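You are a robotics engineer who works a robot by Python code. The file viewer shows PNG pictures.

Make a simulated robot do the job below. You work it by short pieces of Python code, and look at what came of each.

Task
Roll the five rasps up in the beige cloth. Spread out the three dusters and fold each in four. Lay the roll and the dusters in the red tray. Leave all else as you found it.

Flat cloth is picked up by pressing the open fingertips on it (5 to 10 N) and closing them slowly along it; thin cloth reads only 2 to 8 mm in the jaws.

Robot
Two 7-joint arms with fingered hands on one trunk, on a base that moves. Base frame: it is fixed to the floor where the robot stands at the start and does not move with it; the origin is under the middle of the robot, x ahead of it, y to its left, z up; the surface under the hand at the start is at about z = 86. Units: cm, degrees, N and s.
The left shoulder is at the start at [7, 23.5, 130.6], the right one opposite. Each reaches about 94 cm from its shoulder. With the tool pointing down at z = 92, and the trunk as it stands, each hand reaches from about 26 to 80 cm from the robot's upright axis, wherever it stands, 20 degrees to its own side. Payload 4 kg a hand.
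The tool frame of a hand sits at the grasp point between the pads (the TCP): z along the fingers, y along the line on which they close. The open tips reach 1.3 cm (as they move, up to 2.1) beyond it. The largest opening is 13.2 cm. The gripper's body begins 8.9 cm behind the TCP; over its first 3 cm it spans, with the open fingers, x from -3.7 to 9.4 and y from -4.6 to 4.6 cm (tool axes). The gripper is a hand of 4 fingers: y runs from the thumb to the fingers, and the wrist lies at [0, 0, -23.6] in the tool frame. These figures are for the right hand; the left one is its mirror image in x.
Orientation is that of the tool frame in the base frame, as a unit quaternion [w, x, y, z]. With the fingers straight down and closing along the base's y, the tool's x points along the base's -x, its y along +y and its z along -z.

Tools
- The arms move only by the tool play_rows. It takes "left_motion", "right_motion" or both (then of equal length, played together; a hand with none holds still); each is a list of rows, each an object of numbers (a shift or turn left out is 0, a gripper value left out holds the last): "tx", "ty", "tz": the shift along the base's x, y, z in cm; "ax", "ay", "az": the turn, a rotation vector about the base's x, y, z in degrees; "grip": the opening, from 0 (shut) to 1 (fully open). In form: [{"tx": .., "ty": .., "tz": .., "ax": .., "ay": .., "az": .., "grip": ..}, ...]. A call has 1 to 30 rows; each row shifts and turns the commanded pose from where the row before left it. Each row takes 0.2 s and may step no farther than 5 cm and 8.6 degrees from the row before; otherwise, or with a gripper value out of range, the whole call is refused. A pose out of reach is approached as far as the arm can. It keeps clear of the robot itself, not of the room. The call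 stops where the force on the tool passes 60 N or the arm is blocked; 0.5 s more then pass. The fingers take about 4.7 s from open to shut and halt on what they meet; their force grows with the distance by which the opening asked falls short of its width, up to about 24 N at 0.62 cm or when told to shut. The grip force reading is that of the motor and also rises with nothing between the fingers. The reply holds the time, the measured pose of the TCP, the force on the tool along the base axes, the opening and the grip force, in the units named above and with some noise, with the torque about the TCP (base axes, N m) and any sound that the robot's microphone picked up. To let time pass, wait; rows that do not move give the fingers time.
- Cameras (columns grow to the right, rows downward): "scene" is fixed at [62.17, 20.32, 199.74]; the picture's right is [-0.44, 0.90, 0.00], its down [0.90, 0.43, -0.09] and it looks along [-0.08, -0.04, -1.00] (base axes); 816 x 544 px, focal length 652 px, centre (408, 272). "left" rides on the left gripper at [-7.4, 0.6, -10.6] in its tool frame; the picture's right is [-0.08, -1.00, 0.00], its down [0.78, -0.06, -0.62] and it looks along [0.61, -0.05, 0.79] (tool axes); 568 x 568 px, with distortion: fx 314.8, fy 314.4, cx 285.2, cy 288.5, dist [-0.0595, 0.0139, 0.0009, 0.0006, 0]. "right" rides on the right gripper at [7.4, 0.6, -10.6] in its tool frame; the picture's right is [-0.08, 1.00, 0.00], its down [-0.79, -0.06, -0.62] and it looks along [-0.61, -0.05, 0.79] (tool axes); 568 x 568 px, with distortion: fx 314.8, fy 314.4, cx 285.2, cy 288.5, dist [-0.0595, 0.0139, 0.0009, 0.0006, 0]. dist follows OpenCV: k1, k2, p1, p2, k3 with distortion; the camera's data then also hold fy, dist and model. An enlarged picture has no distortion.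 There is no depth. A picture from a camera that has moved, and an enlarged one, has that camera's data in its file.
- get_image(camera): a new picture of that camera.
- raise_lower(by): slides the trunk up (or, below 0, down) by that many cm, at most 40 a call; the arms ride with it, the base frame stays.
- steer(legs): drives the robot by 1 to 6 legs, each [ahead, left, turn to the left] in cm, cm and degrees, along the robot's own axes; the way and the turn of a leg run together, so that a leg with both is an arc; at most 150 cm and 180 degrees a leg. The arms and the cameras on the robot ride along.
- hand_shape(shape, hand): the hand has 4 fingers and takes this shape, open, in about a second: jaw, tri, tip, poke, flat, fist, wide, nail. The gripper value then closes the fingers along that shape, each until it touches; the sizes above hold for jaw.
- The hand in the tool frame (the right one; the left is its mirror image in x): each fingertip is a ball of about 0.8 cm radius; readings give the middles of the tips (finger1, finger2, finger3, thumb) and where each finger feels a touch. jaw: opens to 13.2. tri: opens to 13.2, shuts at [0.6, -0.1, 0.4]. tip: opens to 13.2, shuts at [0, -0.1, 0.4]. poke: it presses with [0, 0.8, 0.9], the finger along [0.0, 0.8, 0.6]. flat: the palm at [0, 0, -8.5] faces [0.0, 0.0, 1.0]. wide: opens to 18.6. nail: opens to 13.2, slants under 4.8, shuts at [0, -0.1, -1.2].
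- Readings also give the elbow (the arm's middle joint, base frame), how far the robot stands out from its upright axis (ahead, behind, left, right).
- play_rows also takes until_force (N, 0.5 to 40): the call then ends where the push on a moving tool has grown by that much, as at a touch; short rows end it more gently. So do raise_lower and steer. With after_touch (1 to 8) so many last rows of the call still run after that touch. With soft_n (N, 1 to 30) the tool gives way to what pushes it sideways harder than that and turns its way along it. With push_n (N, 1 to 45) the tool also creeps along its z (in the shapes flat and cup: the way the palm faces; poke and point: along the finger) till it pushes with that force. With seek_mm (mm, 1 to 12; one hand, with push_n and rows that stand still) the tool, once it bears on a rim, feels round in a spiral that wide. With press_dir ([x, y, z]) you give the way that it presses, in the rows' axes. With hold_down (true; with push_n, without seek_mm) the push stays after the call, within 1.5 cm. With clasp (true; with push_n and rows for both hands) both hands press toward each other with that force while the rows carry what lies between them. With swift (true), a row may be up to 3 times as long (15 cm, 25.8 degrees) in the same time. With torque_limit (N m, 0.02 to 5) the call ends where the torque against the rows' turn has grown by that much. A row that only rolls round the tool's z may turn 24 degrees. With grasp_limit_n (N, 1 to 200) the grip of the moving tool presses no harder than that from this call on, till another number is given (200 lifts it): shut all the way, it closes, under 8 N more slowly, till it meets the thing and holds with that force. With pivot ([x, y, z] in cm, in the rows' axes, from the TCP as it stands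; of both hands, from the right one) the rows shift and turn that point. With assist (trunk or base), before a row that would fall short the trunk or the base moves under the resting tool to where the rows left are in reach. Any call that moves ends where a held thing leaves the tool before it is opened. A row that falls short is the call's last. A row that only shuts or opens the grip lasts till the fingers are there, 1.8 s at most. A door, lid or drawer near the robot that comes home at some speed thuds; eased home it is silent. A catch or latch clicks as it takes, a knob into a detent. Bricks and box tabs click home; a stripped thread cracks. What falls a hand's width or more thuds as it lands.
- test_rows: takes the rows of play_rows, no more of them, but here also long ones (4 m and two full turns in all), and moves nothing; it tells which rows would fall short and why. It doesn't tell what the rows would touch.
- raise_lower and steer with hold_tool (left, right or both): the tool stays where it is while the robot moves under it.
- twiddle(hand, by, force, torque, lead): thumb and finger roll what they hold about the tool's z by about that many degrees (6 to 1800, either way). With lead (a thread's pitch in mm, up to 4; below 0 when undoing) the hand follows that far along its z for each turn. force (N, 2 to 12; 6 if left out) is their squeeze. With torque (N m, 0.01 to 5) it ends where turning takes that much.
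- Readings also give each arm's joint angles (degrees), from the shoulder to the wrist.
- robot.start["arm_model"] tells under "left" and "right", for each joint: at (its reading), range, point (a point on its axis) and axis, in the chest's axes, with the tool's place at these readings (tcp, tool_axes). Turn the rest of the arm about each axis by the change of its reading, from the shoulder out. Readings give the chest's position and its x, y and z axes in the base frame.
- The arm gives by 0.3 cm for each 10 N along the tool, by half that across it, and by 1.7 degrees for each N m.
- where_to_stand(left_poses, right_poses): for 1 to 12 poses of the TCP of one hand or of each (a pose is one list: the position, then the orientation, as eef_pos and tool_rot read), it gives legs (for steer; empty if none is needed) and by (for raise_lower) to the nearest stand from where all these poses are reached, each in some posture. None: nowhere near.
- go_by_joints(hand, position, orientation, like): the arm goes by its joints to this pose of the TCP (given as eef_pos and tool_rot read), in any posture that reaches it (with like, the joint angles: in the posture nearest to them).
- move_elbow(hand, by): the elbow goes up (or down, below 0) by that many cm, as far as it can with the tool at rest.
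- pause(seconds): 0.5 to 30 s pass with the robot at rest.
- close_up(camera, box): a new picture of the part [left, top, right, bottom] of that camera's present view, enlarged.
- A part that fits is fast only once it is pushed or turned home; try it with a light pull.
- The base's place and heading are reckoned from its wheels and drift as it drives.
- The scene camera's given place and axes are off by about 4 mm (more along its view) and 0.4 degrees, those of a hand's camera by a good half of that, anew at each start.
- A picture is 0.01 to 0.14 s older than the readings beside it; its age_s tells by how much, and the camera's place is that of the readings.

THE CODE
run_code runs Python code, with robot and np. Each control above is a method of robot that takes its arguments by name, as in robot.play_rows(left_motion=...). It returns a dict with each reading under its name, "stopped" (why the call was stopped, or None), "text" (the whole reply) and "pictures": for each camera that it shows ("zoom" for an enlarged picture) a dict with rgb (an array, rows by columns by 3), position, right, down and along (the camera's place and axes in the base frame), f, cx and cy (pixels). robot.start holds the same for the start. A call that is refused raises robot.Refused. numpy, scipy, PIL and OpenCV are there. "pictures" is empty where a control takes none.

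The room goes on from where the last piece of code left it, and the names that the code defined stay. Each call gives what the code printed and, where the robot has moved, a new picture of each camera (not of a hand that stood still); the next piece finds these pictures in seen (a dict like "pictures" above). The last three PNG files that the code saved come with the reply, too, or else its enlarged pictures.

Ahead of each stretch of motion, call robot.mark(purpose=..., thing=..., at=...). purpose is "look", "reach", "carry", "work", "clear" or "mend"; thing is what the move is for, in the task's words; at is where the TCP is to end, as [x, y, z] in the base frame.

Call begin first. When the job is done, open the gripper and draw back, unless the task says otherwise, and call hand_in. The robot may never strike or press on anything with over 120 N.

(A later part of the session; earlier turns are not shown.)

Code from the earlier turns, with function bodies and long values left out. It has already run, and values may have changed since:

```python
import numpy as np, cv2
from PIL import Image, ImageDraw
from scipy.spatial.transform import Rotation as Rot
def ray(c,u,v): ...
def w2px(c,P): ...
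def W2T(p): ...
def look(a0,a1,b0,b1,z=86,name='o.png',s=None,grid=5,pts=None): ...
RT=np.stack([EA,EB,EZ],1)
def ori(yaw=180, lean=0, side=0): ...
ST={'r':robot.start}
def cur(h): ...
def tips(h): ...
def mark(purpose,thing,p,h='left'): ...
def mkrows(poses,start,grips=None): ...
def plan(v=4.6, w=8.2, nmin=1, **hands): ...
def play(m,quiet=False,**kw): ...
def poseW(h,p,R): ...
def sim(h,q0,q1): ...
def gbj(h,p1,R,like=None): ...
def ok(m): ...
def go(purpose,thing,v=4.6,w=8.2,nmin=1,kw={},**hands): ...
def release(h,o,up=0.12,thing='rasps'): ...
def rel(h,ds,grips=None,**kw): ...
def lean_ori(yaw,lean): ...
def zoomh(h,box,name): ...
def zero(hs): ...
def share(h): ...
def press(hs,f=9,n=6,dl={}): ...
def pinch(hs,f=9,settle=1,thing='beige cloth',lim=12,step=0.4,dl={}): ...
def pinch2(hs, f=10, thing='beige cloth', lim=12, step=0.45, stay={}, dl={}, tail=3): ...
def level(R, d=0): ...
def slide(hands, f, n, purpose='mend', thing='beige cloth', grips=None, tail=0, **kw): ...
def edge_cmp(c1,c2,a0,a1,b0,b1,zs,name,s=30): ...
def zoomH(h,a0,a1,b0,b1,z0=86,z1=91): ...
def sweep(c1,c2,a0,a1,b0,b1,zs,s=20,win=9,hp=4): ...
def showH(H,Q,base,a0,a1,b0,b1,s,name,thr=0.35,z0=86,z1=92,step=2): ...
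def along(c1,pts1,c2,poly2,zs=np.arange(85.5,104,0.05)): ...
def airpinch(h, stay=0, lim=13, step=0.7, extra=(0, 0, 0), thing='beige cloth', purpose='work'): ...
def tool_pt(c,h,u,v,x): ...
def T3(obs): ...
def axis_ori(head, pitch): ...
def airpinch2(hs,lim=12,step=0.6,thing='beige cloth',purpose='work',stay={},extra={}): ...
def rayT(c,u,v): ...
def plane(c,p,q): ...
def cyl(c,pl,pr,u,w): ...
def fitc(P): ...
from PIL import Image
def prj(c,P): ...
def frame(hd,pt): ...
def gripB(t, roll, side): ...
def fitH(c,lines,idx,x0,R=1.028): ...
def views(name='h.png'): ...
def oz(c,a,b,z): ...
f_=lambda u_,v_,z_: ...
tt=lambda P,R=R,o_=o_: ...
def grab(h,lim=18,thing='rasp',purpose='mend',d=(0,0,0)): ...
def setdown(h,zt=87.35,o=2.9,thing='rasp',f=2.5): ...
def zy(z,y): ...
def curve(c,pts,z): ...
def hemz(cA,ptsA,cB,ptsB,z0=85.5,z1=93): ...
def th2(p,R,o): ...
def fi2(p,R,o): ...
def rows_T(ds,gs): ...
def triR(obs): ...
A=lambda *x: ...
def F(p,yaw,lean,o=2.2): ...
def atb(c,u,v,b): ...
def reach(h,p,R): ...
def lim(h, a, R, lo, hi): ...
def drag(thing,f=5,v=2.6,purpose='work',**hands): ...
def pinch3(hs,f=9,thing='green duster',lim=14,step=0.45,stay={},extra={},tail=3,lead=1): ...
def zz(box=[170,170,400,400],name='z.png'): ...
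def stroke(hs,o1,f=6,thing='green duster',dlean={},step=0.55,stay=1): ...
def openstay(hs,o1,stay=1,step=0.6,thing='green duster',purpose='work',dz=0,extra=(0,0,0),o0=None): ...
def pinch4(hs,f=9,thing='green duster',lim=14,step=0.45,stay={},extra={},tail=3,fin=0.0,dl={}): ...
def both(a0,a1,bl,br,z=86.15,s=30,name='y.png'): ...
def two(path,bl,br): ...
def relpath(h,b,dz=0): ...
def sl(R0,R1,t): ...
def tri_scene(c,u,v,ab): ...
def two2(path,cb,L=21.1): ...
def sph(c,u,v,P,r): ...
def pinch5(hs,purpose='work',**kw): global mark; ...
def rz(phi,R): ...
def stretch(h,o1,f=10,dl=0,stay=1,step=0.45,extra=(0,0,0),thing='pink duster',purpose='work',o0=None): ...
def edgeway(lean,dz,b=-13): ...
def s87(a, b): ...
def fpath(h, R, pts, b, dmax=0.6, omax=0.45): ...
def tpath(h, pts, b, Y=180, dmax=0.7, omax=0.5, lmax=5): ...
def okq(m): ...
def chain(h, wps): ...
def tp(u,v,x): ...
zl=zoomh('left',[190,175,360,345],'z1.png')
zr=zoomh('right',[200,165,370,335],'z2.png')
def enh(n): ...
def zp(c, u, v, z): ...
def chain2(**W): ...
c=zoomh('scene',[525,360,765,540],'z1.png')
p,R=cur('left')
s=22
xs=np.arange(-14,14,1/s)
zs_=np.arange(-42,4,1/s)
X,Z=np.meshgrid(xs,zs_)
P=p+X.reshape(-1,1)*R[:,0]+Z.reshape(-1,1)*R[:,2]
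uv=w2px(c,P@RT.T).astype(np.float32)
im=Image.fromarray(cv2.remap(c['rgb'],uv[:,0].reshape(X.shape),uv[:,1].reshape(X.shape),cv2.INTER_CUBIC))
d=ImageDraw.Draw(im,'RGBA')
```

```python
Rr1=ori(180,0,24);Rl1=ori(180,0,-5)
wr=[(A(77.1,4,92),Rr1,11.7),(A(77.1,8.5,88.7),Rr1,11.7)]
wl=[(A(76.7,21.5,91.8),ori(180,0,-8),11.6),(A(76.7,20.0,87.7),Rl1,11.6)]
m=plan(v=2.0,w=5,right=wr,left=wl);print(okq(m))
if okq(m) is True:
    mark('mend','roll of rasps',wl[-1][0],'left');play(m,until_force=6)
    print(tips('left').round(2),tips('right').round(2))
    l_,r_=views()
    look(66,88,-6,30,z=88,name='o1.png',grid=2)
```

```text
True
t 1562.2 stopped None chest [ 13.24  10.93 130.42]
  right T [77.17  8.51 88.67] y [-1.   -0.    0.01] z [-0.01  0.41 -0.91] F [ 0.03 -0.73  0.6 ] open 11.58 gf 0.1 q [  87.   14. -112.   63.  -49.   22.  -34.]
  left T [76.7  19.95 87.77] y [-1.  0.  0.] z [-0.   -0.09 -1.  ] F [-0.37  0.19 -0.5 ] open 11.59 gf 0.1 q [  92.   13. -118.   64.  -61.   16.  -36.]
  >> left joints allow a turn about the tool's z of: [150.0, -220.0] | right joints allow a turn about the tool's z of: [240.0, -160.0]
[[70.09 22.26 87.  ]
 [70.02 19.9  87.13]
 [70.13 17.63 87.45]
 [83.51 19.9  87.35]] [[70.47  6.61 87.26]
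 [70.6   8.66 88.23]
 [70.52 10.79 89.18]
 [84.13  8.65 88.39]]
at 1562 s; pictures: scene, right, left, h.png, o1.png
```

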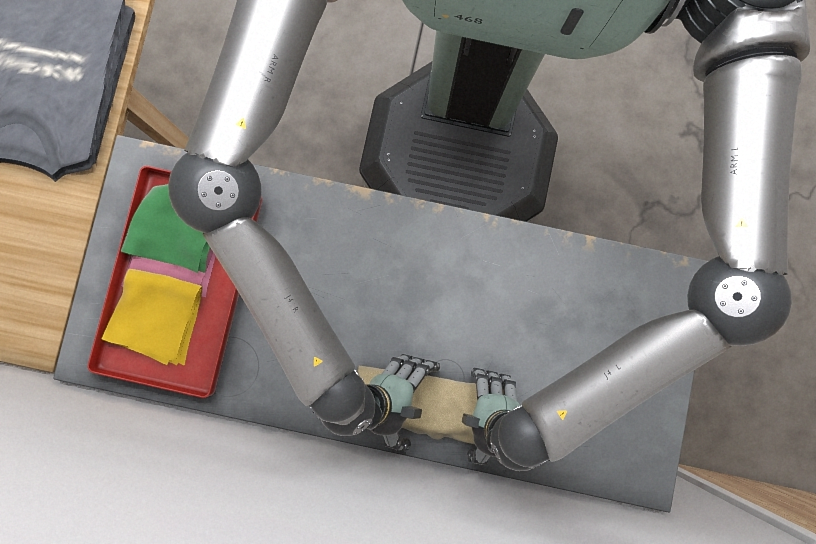

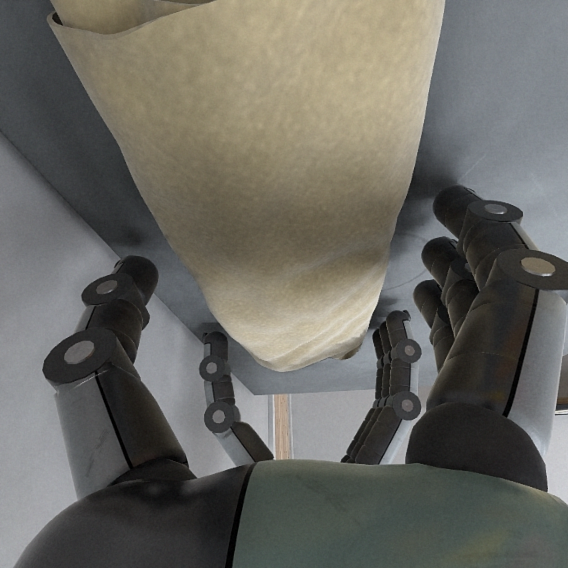

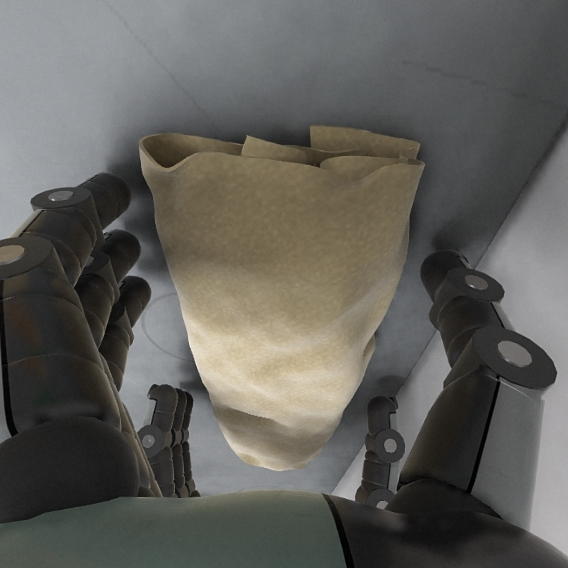

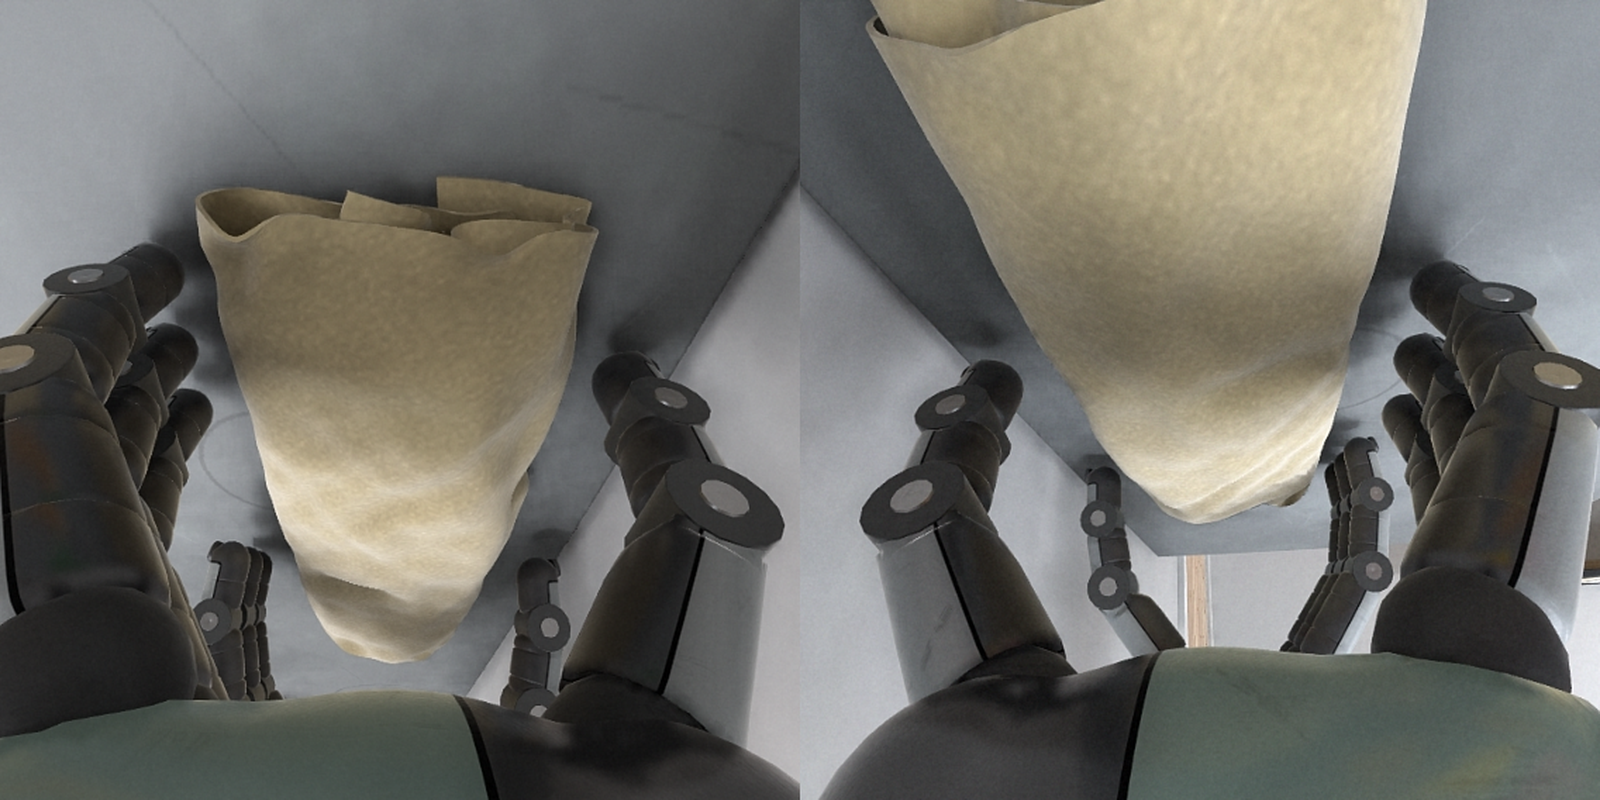

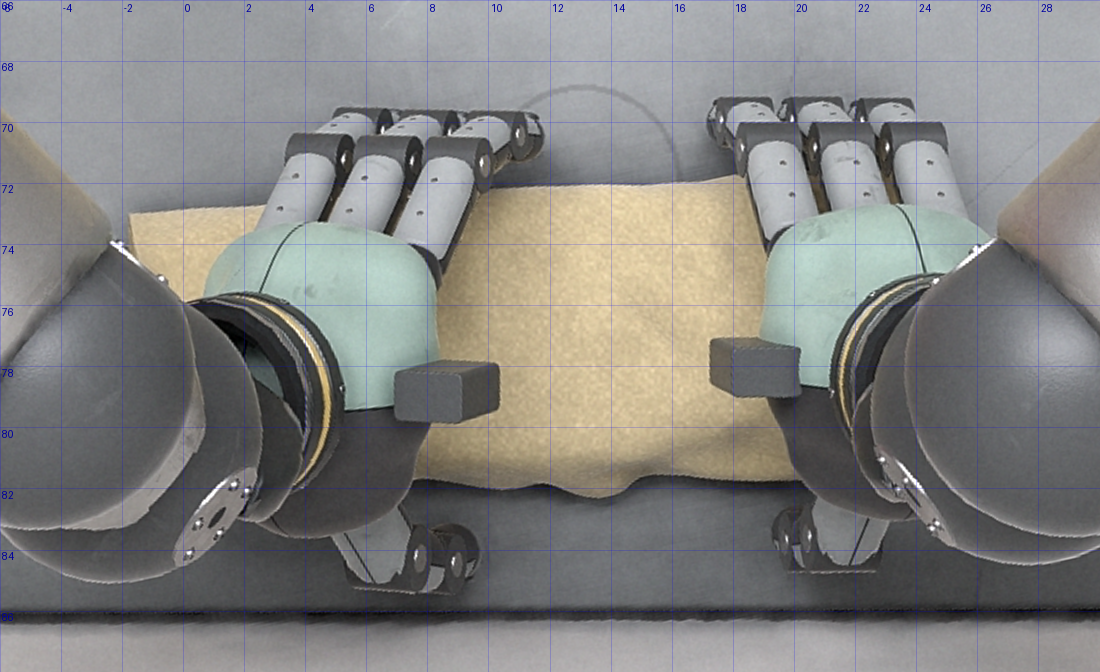

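```python
Rl1=ori(180,-1,-2)
p,R=cur('left');N=16
poses=[(A(76.7,19.9,87.52),Rl1)]*N
g=[float(x) for x in np.linspace(11.2,4.6,N)]
m={'left_motion':mkrows(poses,cur('left'),g)}
mark('mend','roll of rasps',poses[-1][0],'left');play(m,grasp_limit_n=15)
print(tips('left').round(2),ST['r']['left_wrist_torque'])
l_,r_=views()
look(66,88,-6,30,z=88,name='o1.png',grid=2)
```

```text
t 1567.0 stopped None chest [ 13.24  10.9  130.42]
  left T [76.72 19.84 87.44] y [-1.   -0.    0.01] z [-0.01 -0.03 -1.  ] F [-0.56  0.24 -0.2 ] open 7.14 gf 14.9 q [  92.   10. -120.   61.  -63.   17.  -36.]
  >> left_mean force: [-0.6, 0.02, -0.13] | right_mean force: [-0.29, -0.56, 0.54] | left joints allow a turn about the tool's z of: [150.0, -220.0]
[[73.11 22.08 86.91]
 [71.94 19.86 87.04]
 [72.08 17.57 87.11]
 [81.21 19.84 86.93]] [0.03, -0.1, 0.02]
at 1567 s; pictures: scene, left, h.png, o1.png
```

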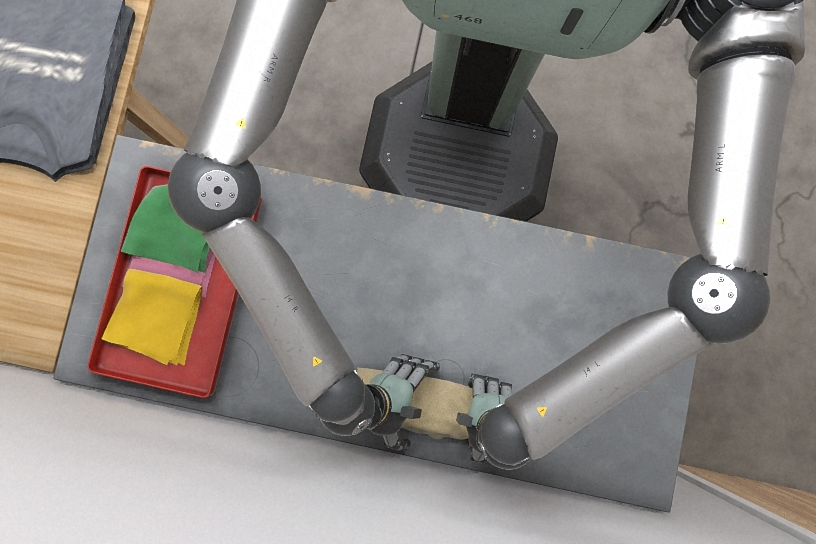

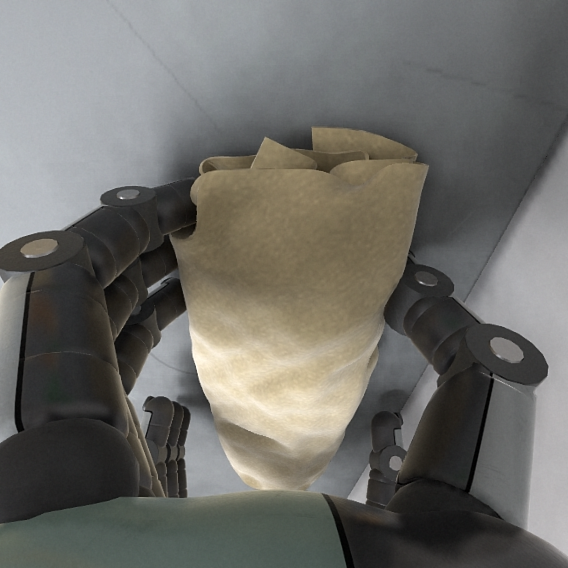

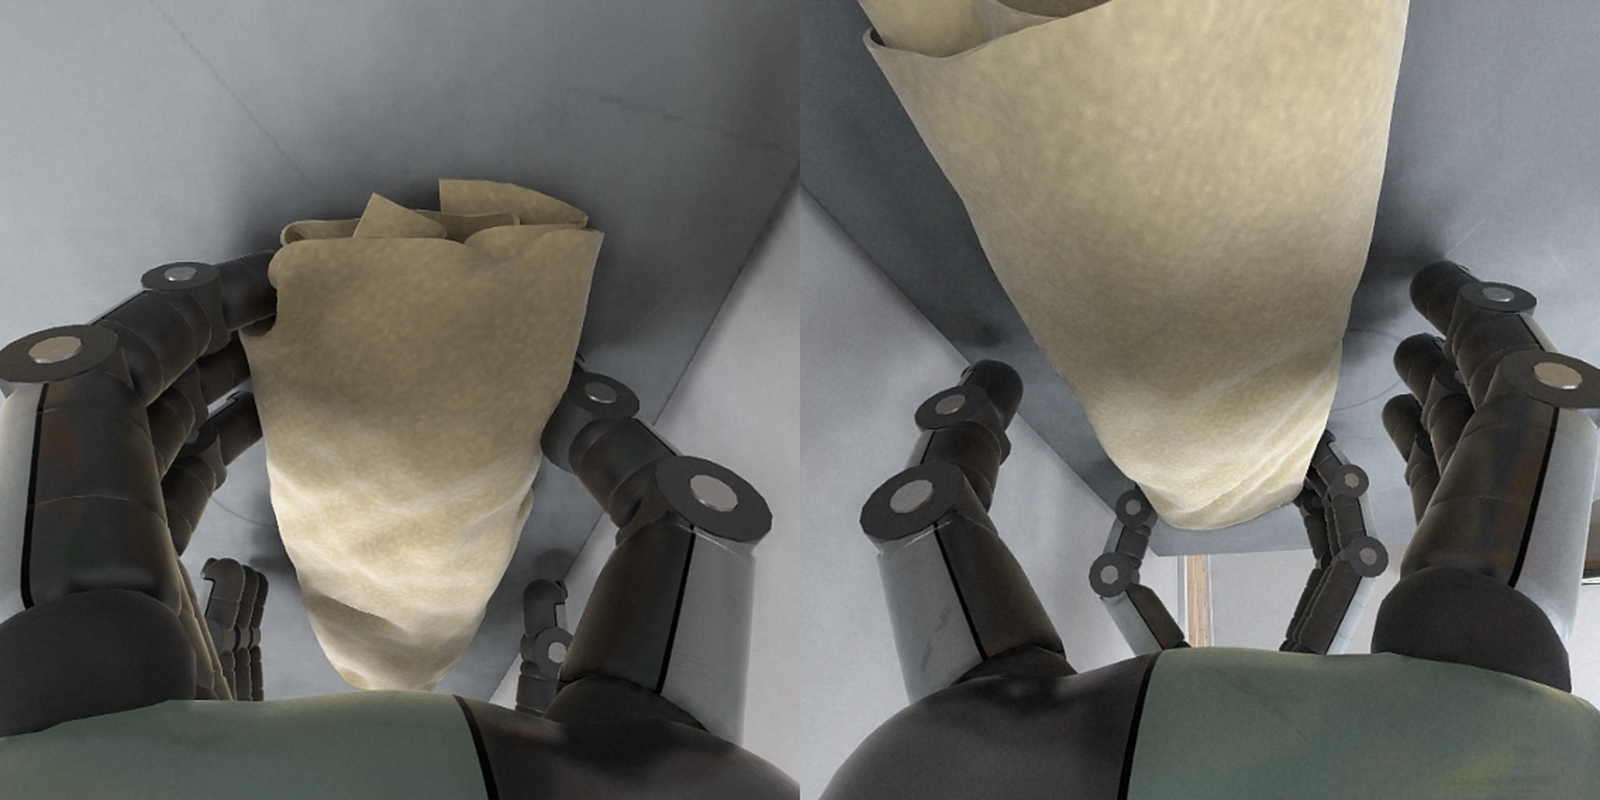

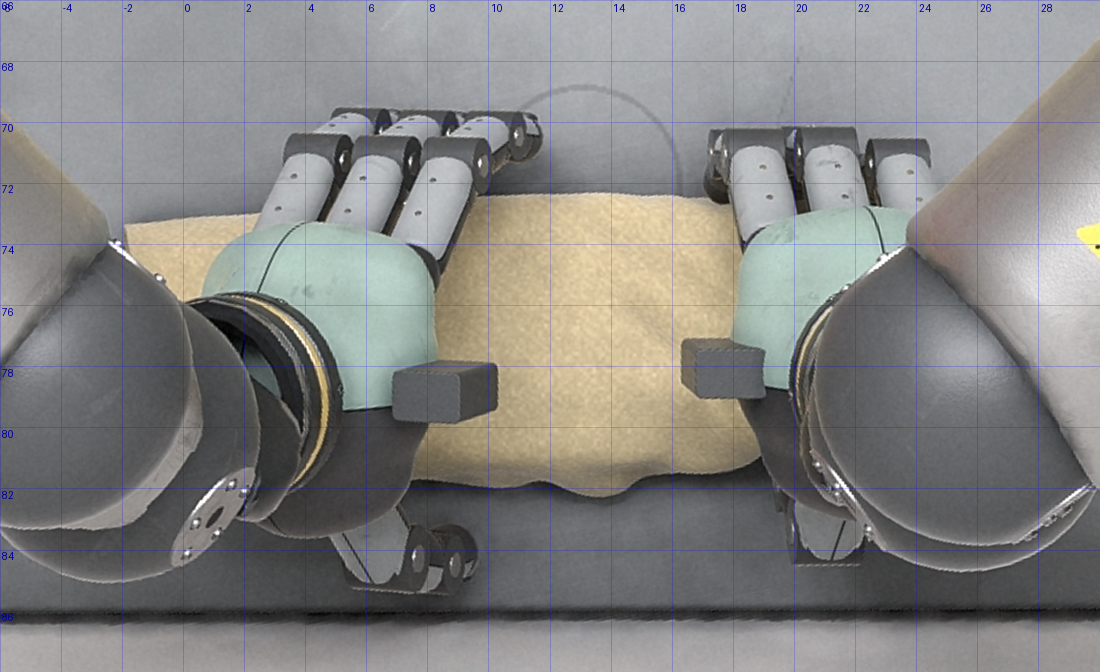

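```python
mark('mend','roll of rasps',cur('left')[0],'left')
rel('left',[(0,0,0)]*6,[4.2,4.2,4.2,4.2,4.2,4.2],grasp_limit_n=23)
print(tips('left').round(2),ST['r']['left_wrist_torque'])
l_,r_=views()
```

```text
t 1569.0 stopped None chest [ 13.25  10.93 130.42]
  left T [76.67 19.87 87.46] y [-1.   -0.    0.01] z [-0.01 -0.03 -1.  ] F [-0.24 -0.15  0.  ] open 6.85 gf 22.4 q [  92.   10. -120.   61.  -63.   16.  -36.]
  >> left_mean force: [-0.02, 0.03, -0.17] | right_mean force: [-0.29, -0.58, 0.53] | left joints allow a turn about the tool's z of: [150.0, -220.0]
[[73.78 22.13 87.02]
 [71.73 19.88 87.09]
 [71.83 17.52 87.05]
 [81.06 19.82 87.06]] [0.06, -0.08, 0.06]
at 1569 s; pictures: scene, h.png
```

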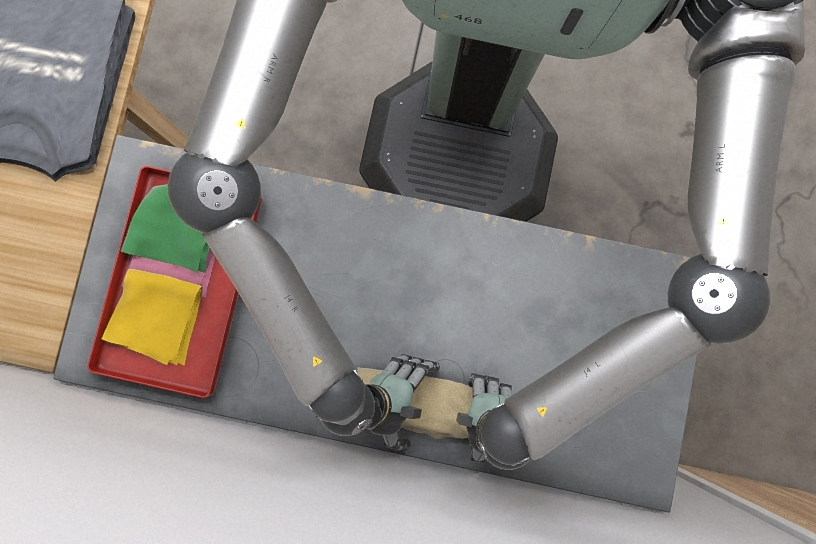

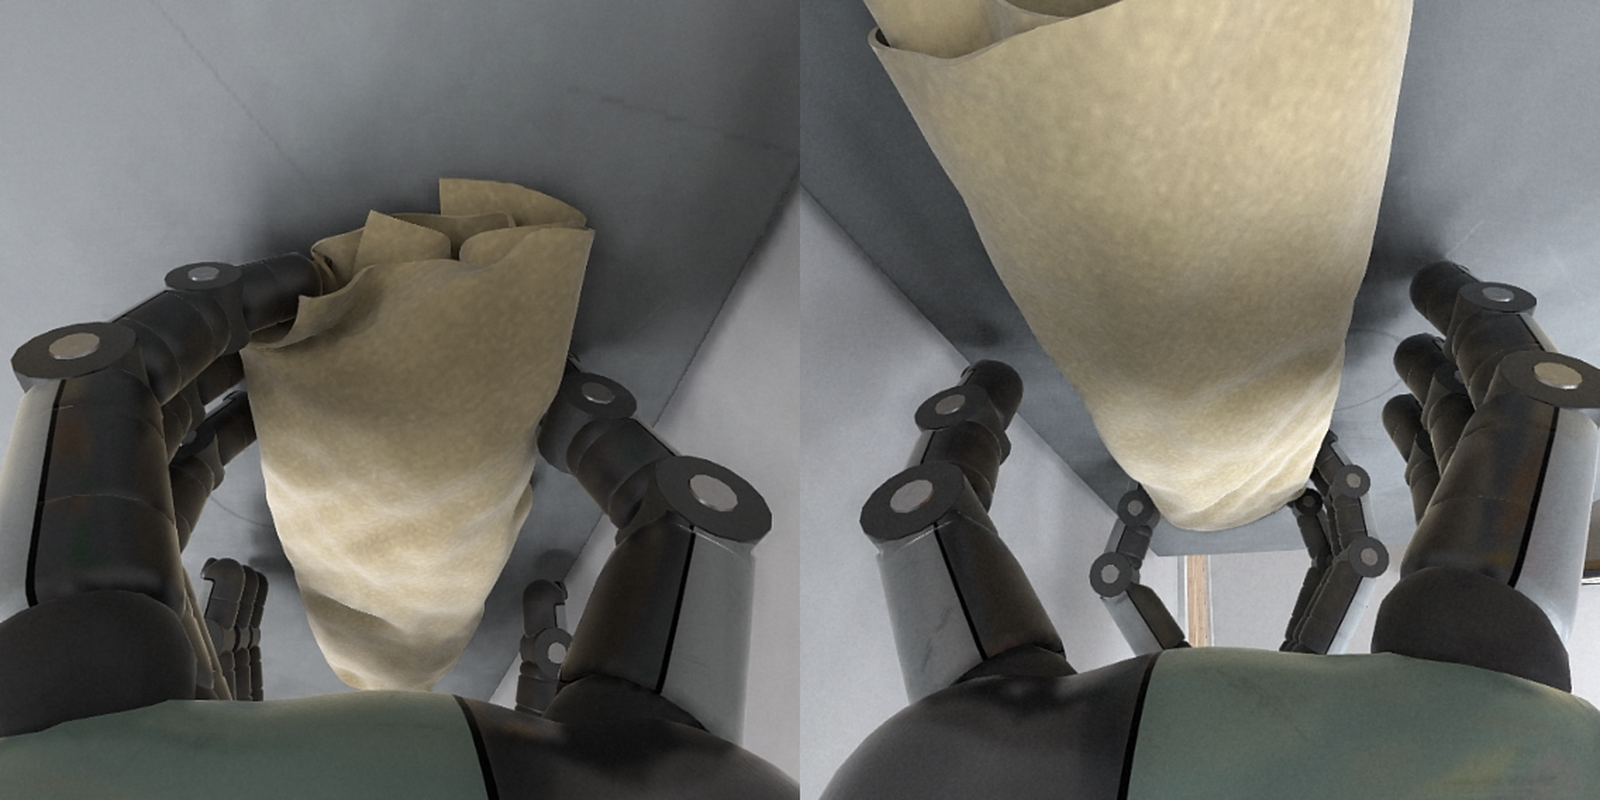

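```python
p,R=cur('left')
mark('mend','roll of rasps',p+A(0,0,2.2),'left')
rel('left',[(0,0,0),(0,0,0),(0,0,0)]+[(0,0,0.25),(0,0,0.35),(0,0,0.4),(0,0,0.4),(0,0,0.4),(0,0,0.4),(0,0,0),(0,0,0),(0,0,0)],[5.2,5.8,6.3]+[None]*9,grasp_limit_n=20)
print(tips('left').round(2),ST['r']['left_wrist_torque'])
l_,r_=views()
```

```text
t 1571.6 stopped None chest [ 13.21  10.93 130.42]
  left T [76.67 19.94 89.84] y [-1.   -0.    0.01] z [-0.01 -0.03 -1.  ] F [-0.46  0.21  0.1 ] open 4.69 gf 1.0 q [  94.   11. -118.   63.  -65.   17.  -35.]
  >> left_mean force: [-0.55, 0.19, 0.17] | right_mean force: [-0.7, -0.7, 0.63] | left joints allow a turn about the tool's z of: [150.0, -220.0]
[[73.52 22.25 89.36]
 [73.69 19.95 89.39]
 [73.49 17.62 89.54]
 [80.06 19.89 89.44]] [-0.01, -0.07, 0.01]
at 1572 s; pictures: scene, left, h.png
```

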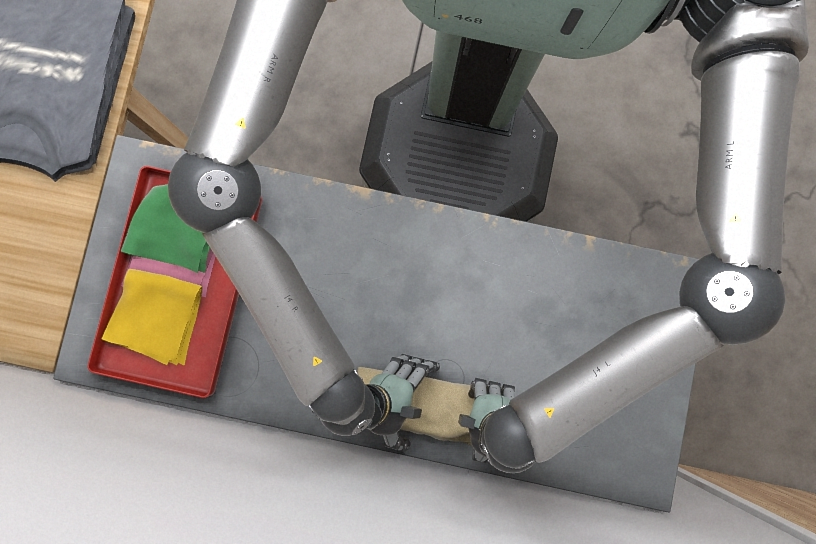

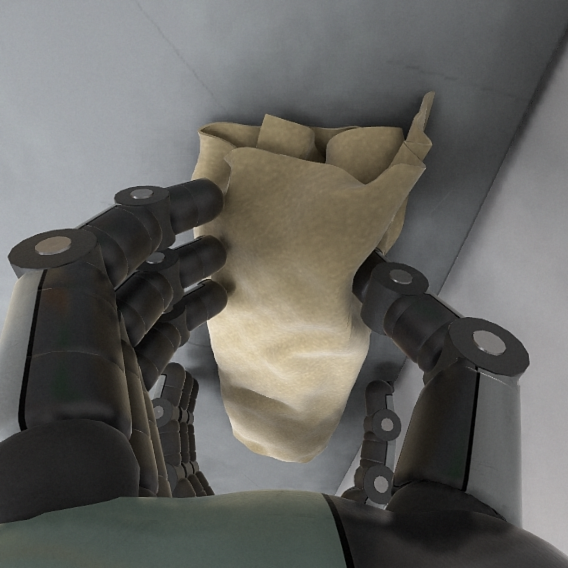

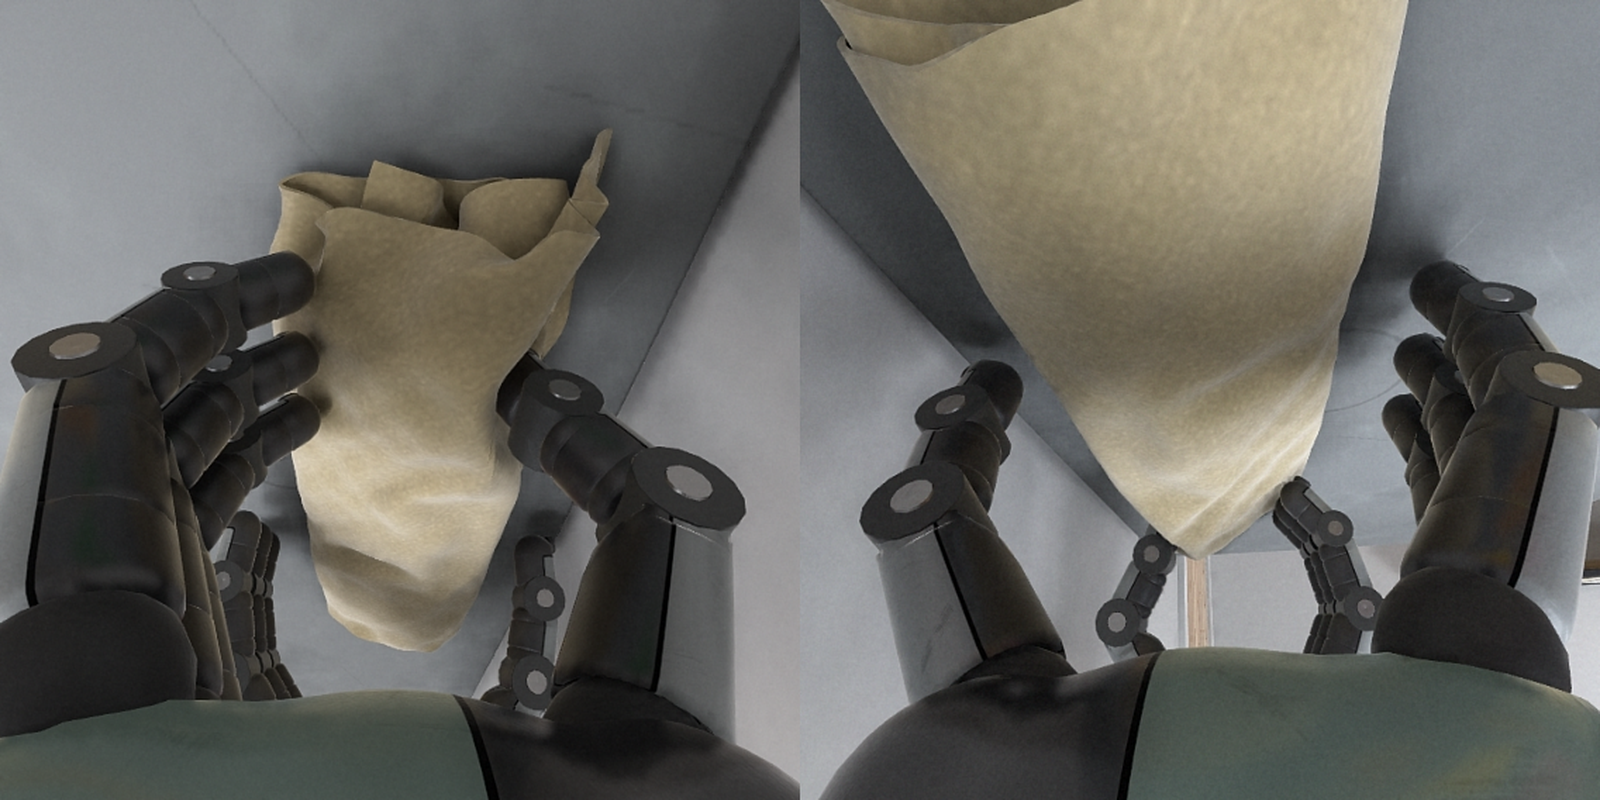

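```python
zl=zoomh('left',[160,60,480,380],'z1.png');enh('z1.png')
zr=zoomh('right',[190,250,430,490],'z2.png');enh('z2.png')
look(66,88,6,30,z=88,name='o1.png',grid=2)
```

```text
at 1572 s; pictures: z1.png, z2.png, o1.png
```

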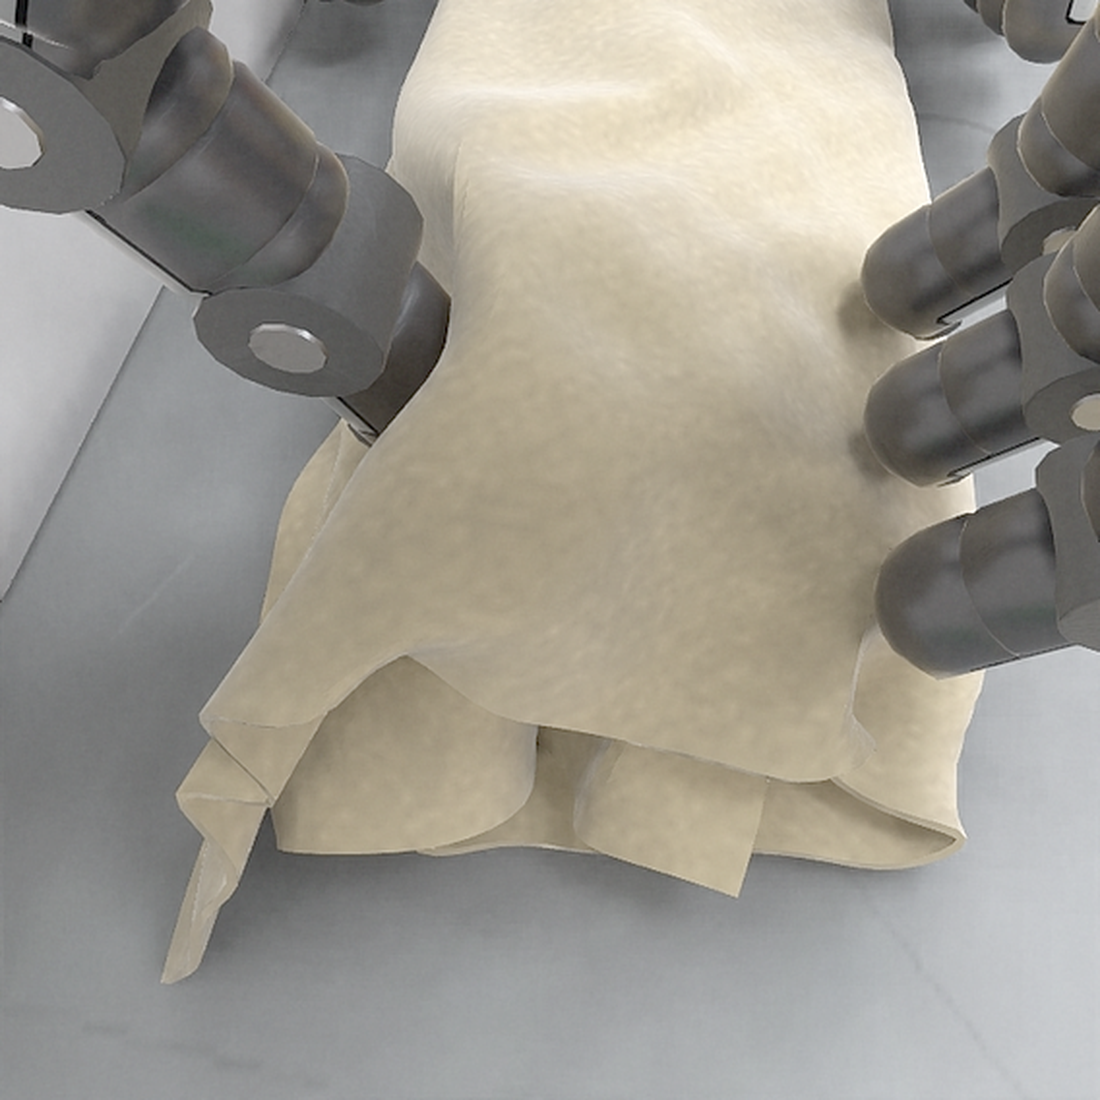

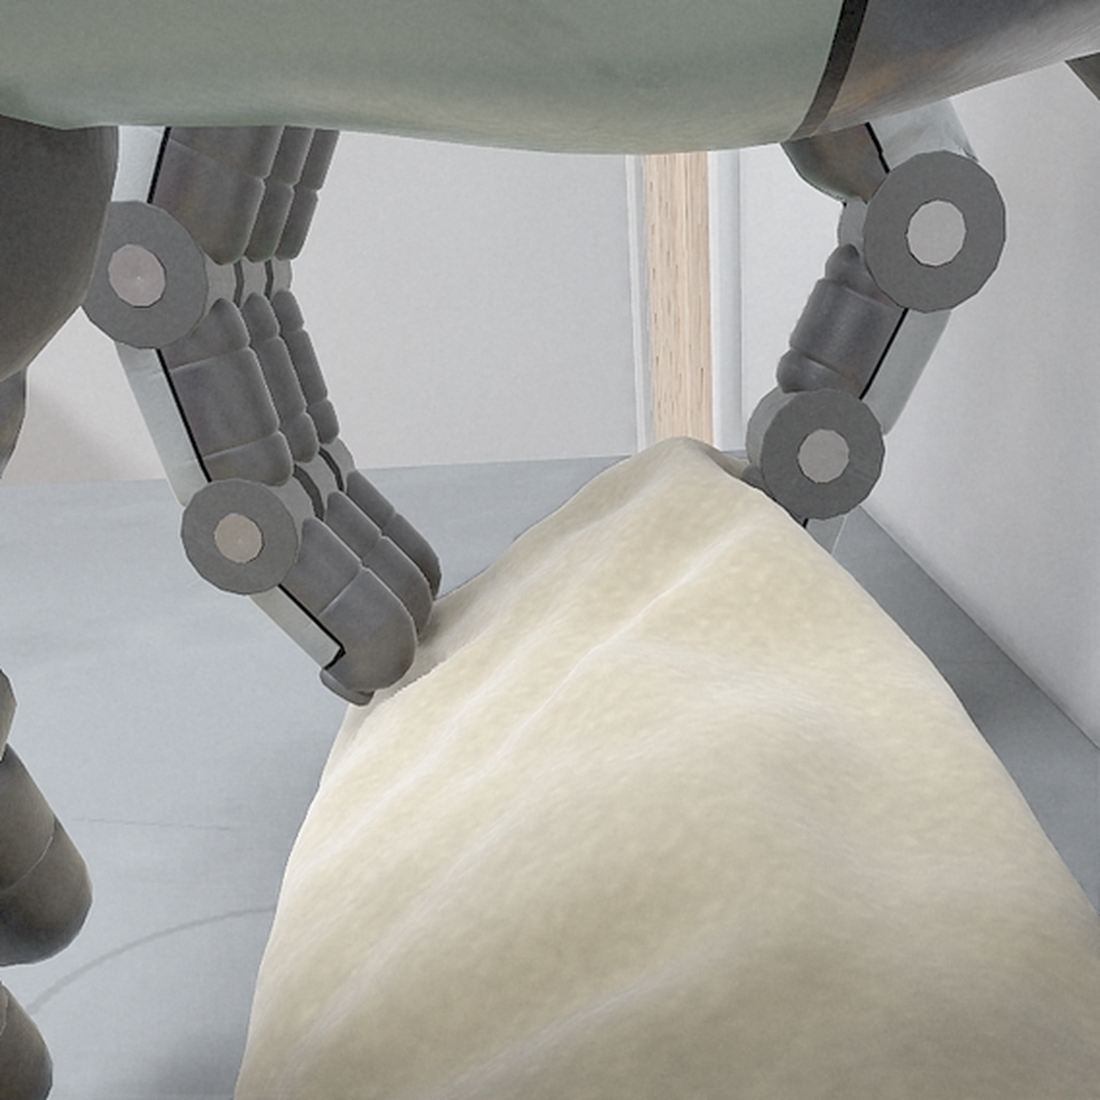

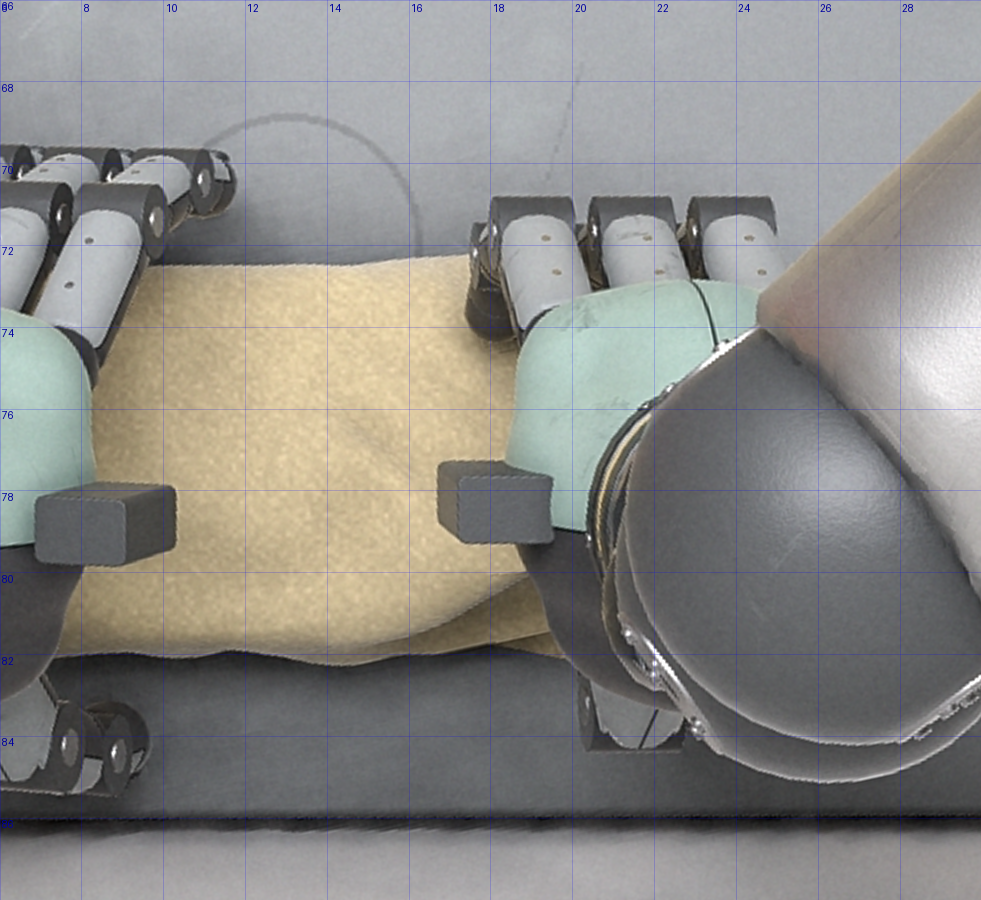

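```python
r=airpinch2(['left'],lim=8,step=0.5,thing='beige cloth',purpose='mend',stay={'left':0.7},extra={'left':(0,0,0.4)})
print(tips('left').round(2))
zl=zoomh('left',[160,60,480,380],'z1.png');enh('z1.png')
zr=zoomh('right',[190,250,430,490],'z2.png');enh('z2.png')
```

```text
t 1574.1 stopped None chest [ 13.21  10.91 130.43]
  left T [78.14 19.91 90.24] y [-1.   -0.    0.01] z [-0.01 -0.03 -1.  ] F [-1.    0.14  1.5 ] open 1.6 gf 8.3 q [  94.    8. -120.   58.  -66.   20.  -38.]
  >> left_mean force: [-1.04, -0.13, 0.94] | right_mean force: [-0.65, -0.73, 0.65] | left joints allow a turn about the tool's z of: [150.0, -220.0]
left [[-2.26, 1.14, 0.34], [0.0, 1.42, 0.6], [2.27, 1.5, 0.41], [0.0, -1.35, 0.09]]
[[77.   22.16 89.85]
 [76.72 19.89 89.66]
 [76.64 17.63 89.92]
 [79.49 19.91 90.13]]
at 1574 s; pictures: scene, left, z1.png, z2.png
```

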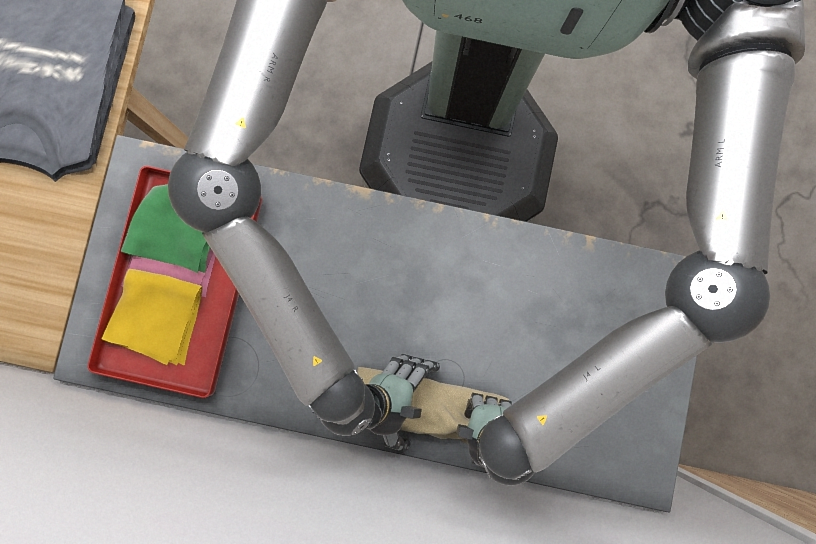

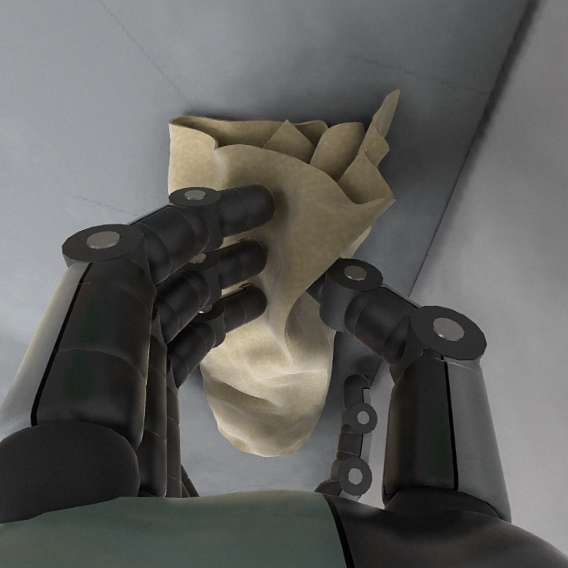

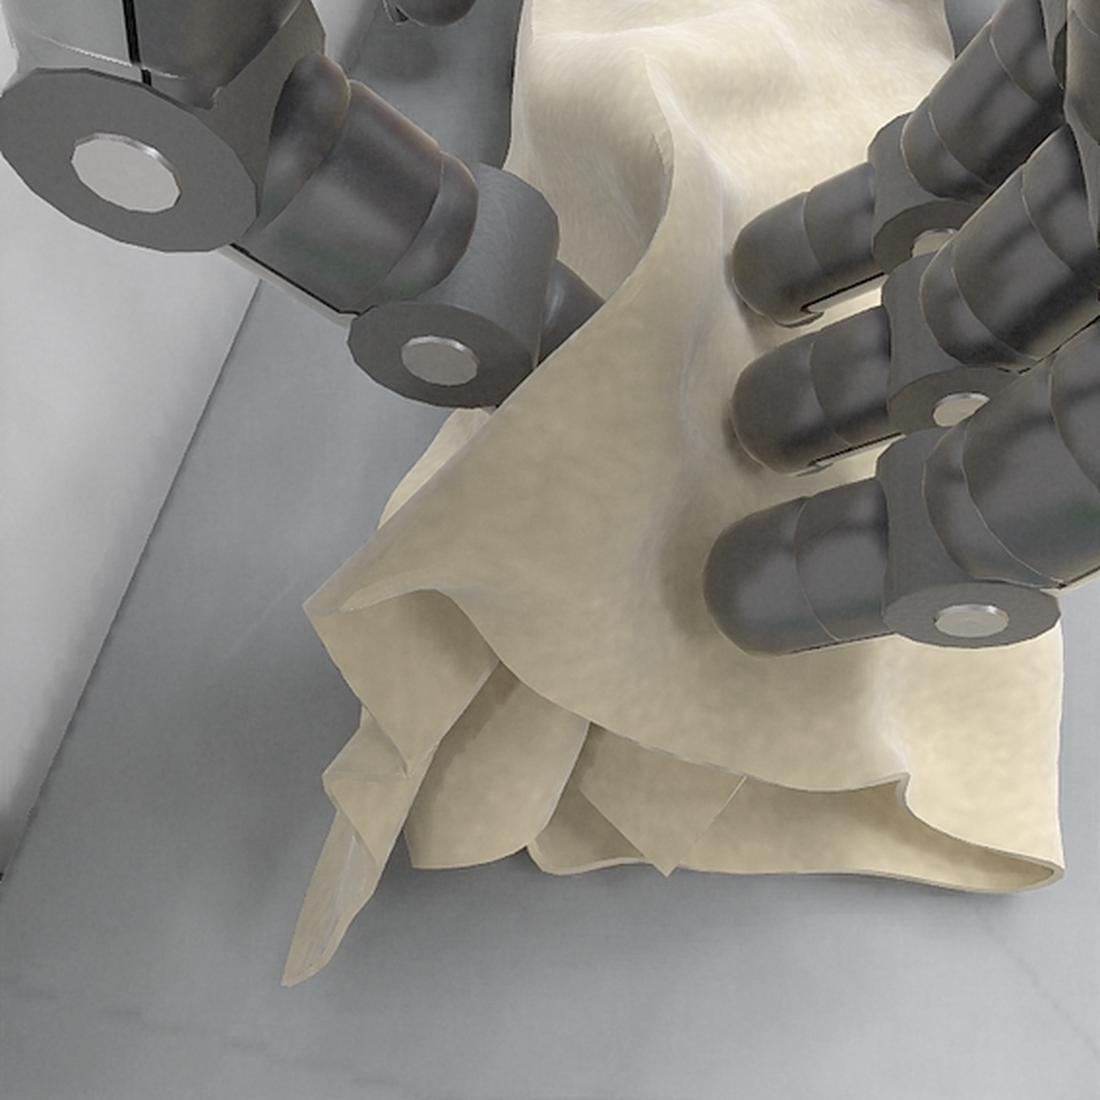

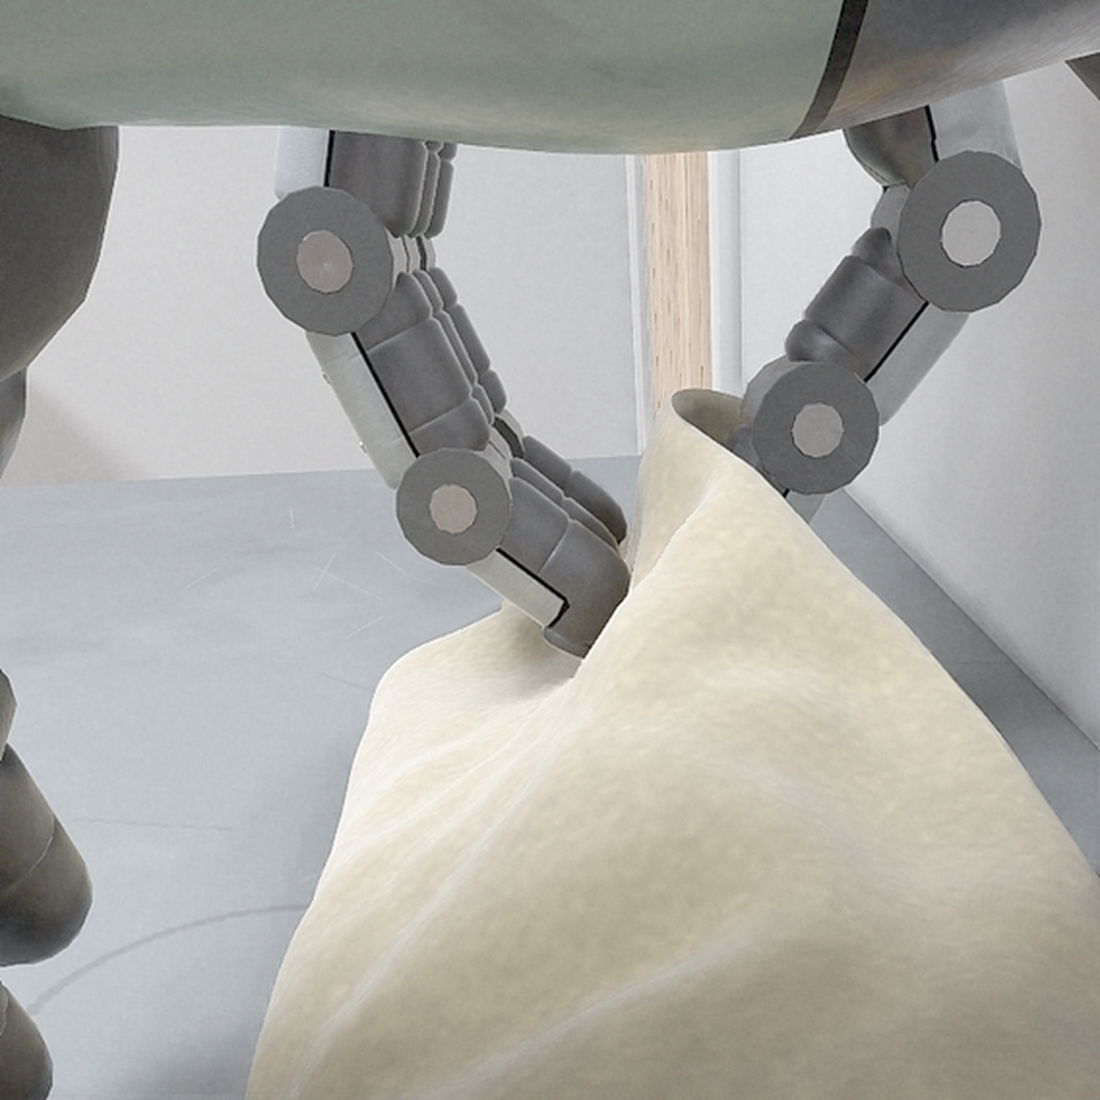

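```python
p,R=cur('left')
mark('mend','beige cloth',p+A(0,0,0.9),'left')
rel('left',[(0,0,0.2),(0,0,0.2),(0,0,0.2),(0,0,0.15),(0,0,0.15),(0,0,0),(0,0,0)],[0]*7,grasp_limit_n=10)
print(tips('left').round(2))
zl=zoomh('left',[160,60,480,380],'z1.png');enh('z1.png')
zr=zoomh('right',[190,250,430,490],'z2.png');enh('z2.png')
```

```text
t 1576.0 stopped None chest [ 13.26  10.92 130.43]
  left T [78.19 19.95 91.  ] y [-1.   -0.    0.01] z [-0.01 -0.03 -1.  ] F [-0.7   0.07 -1.4 ] open 0.44 gf 9.9 q [  94.    9. -119.   58.  -66.   20.  -38.]
  >> left_mean force: [-0.73, -0.25, -1.3] | right_mean force: [-0.71, -0.7, 0.65] | left joints allow a turn about the tool's z of: [150.0, -220.0]
[[77.64 22.21 90.61]
 [77.09 19.95 90.41]
 [77.42 17.64 90.68]
 [78.84 19.89 90.87]]
at 1576 s; pictures: scene, left, z1.png, z2.png
```

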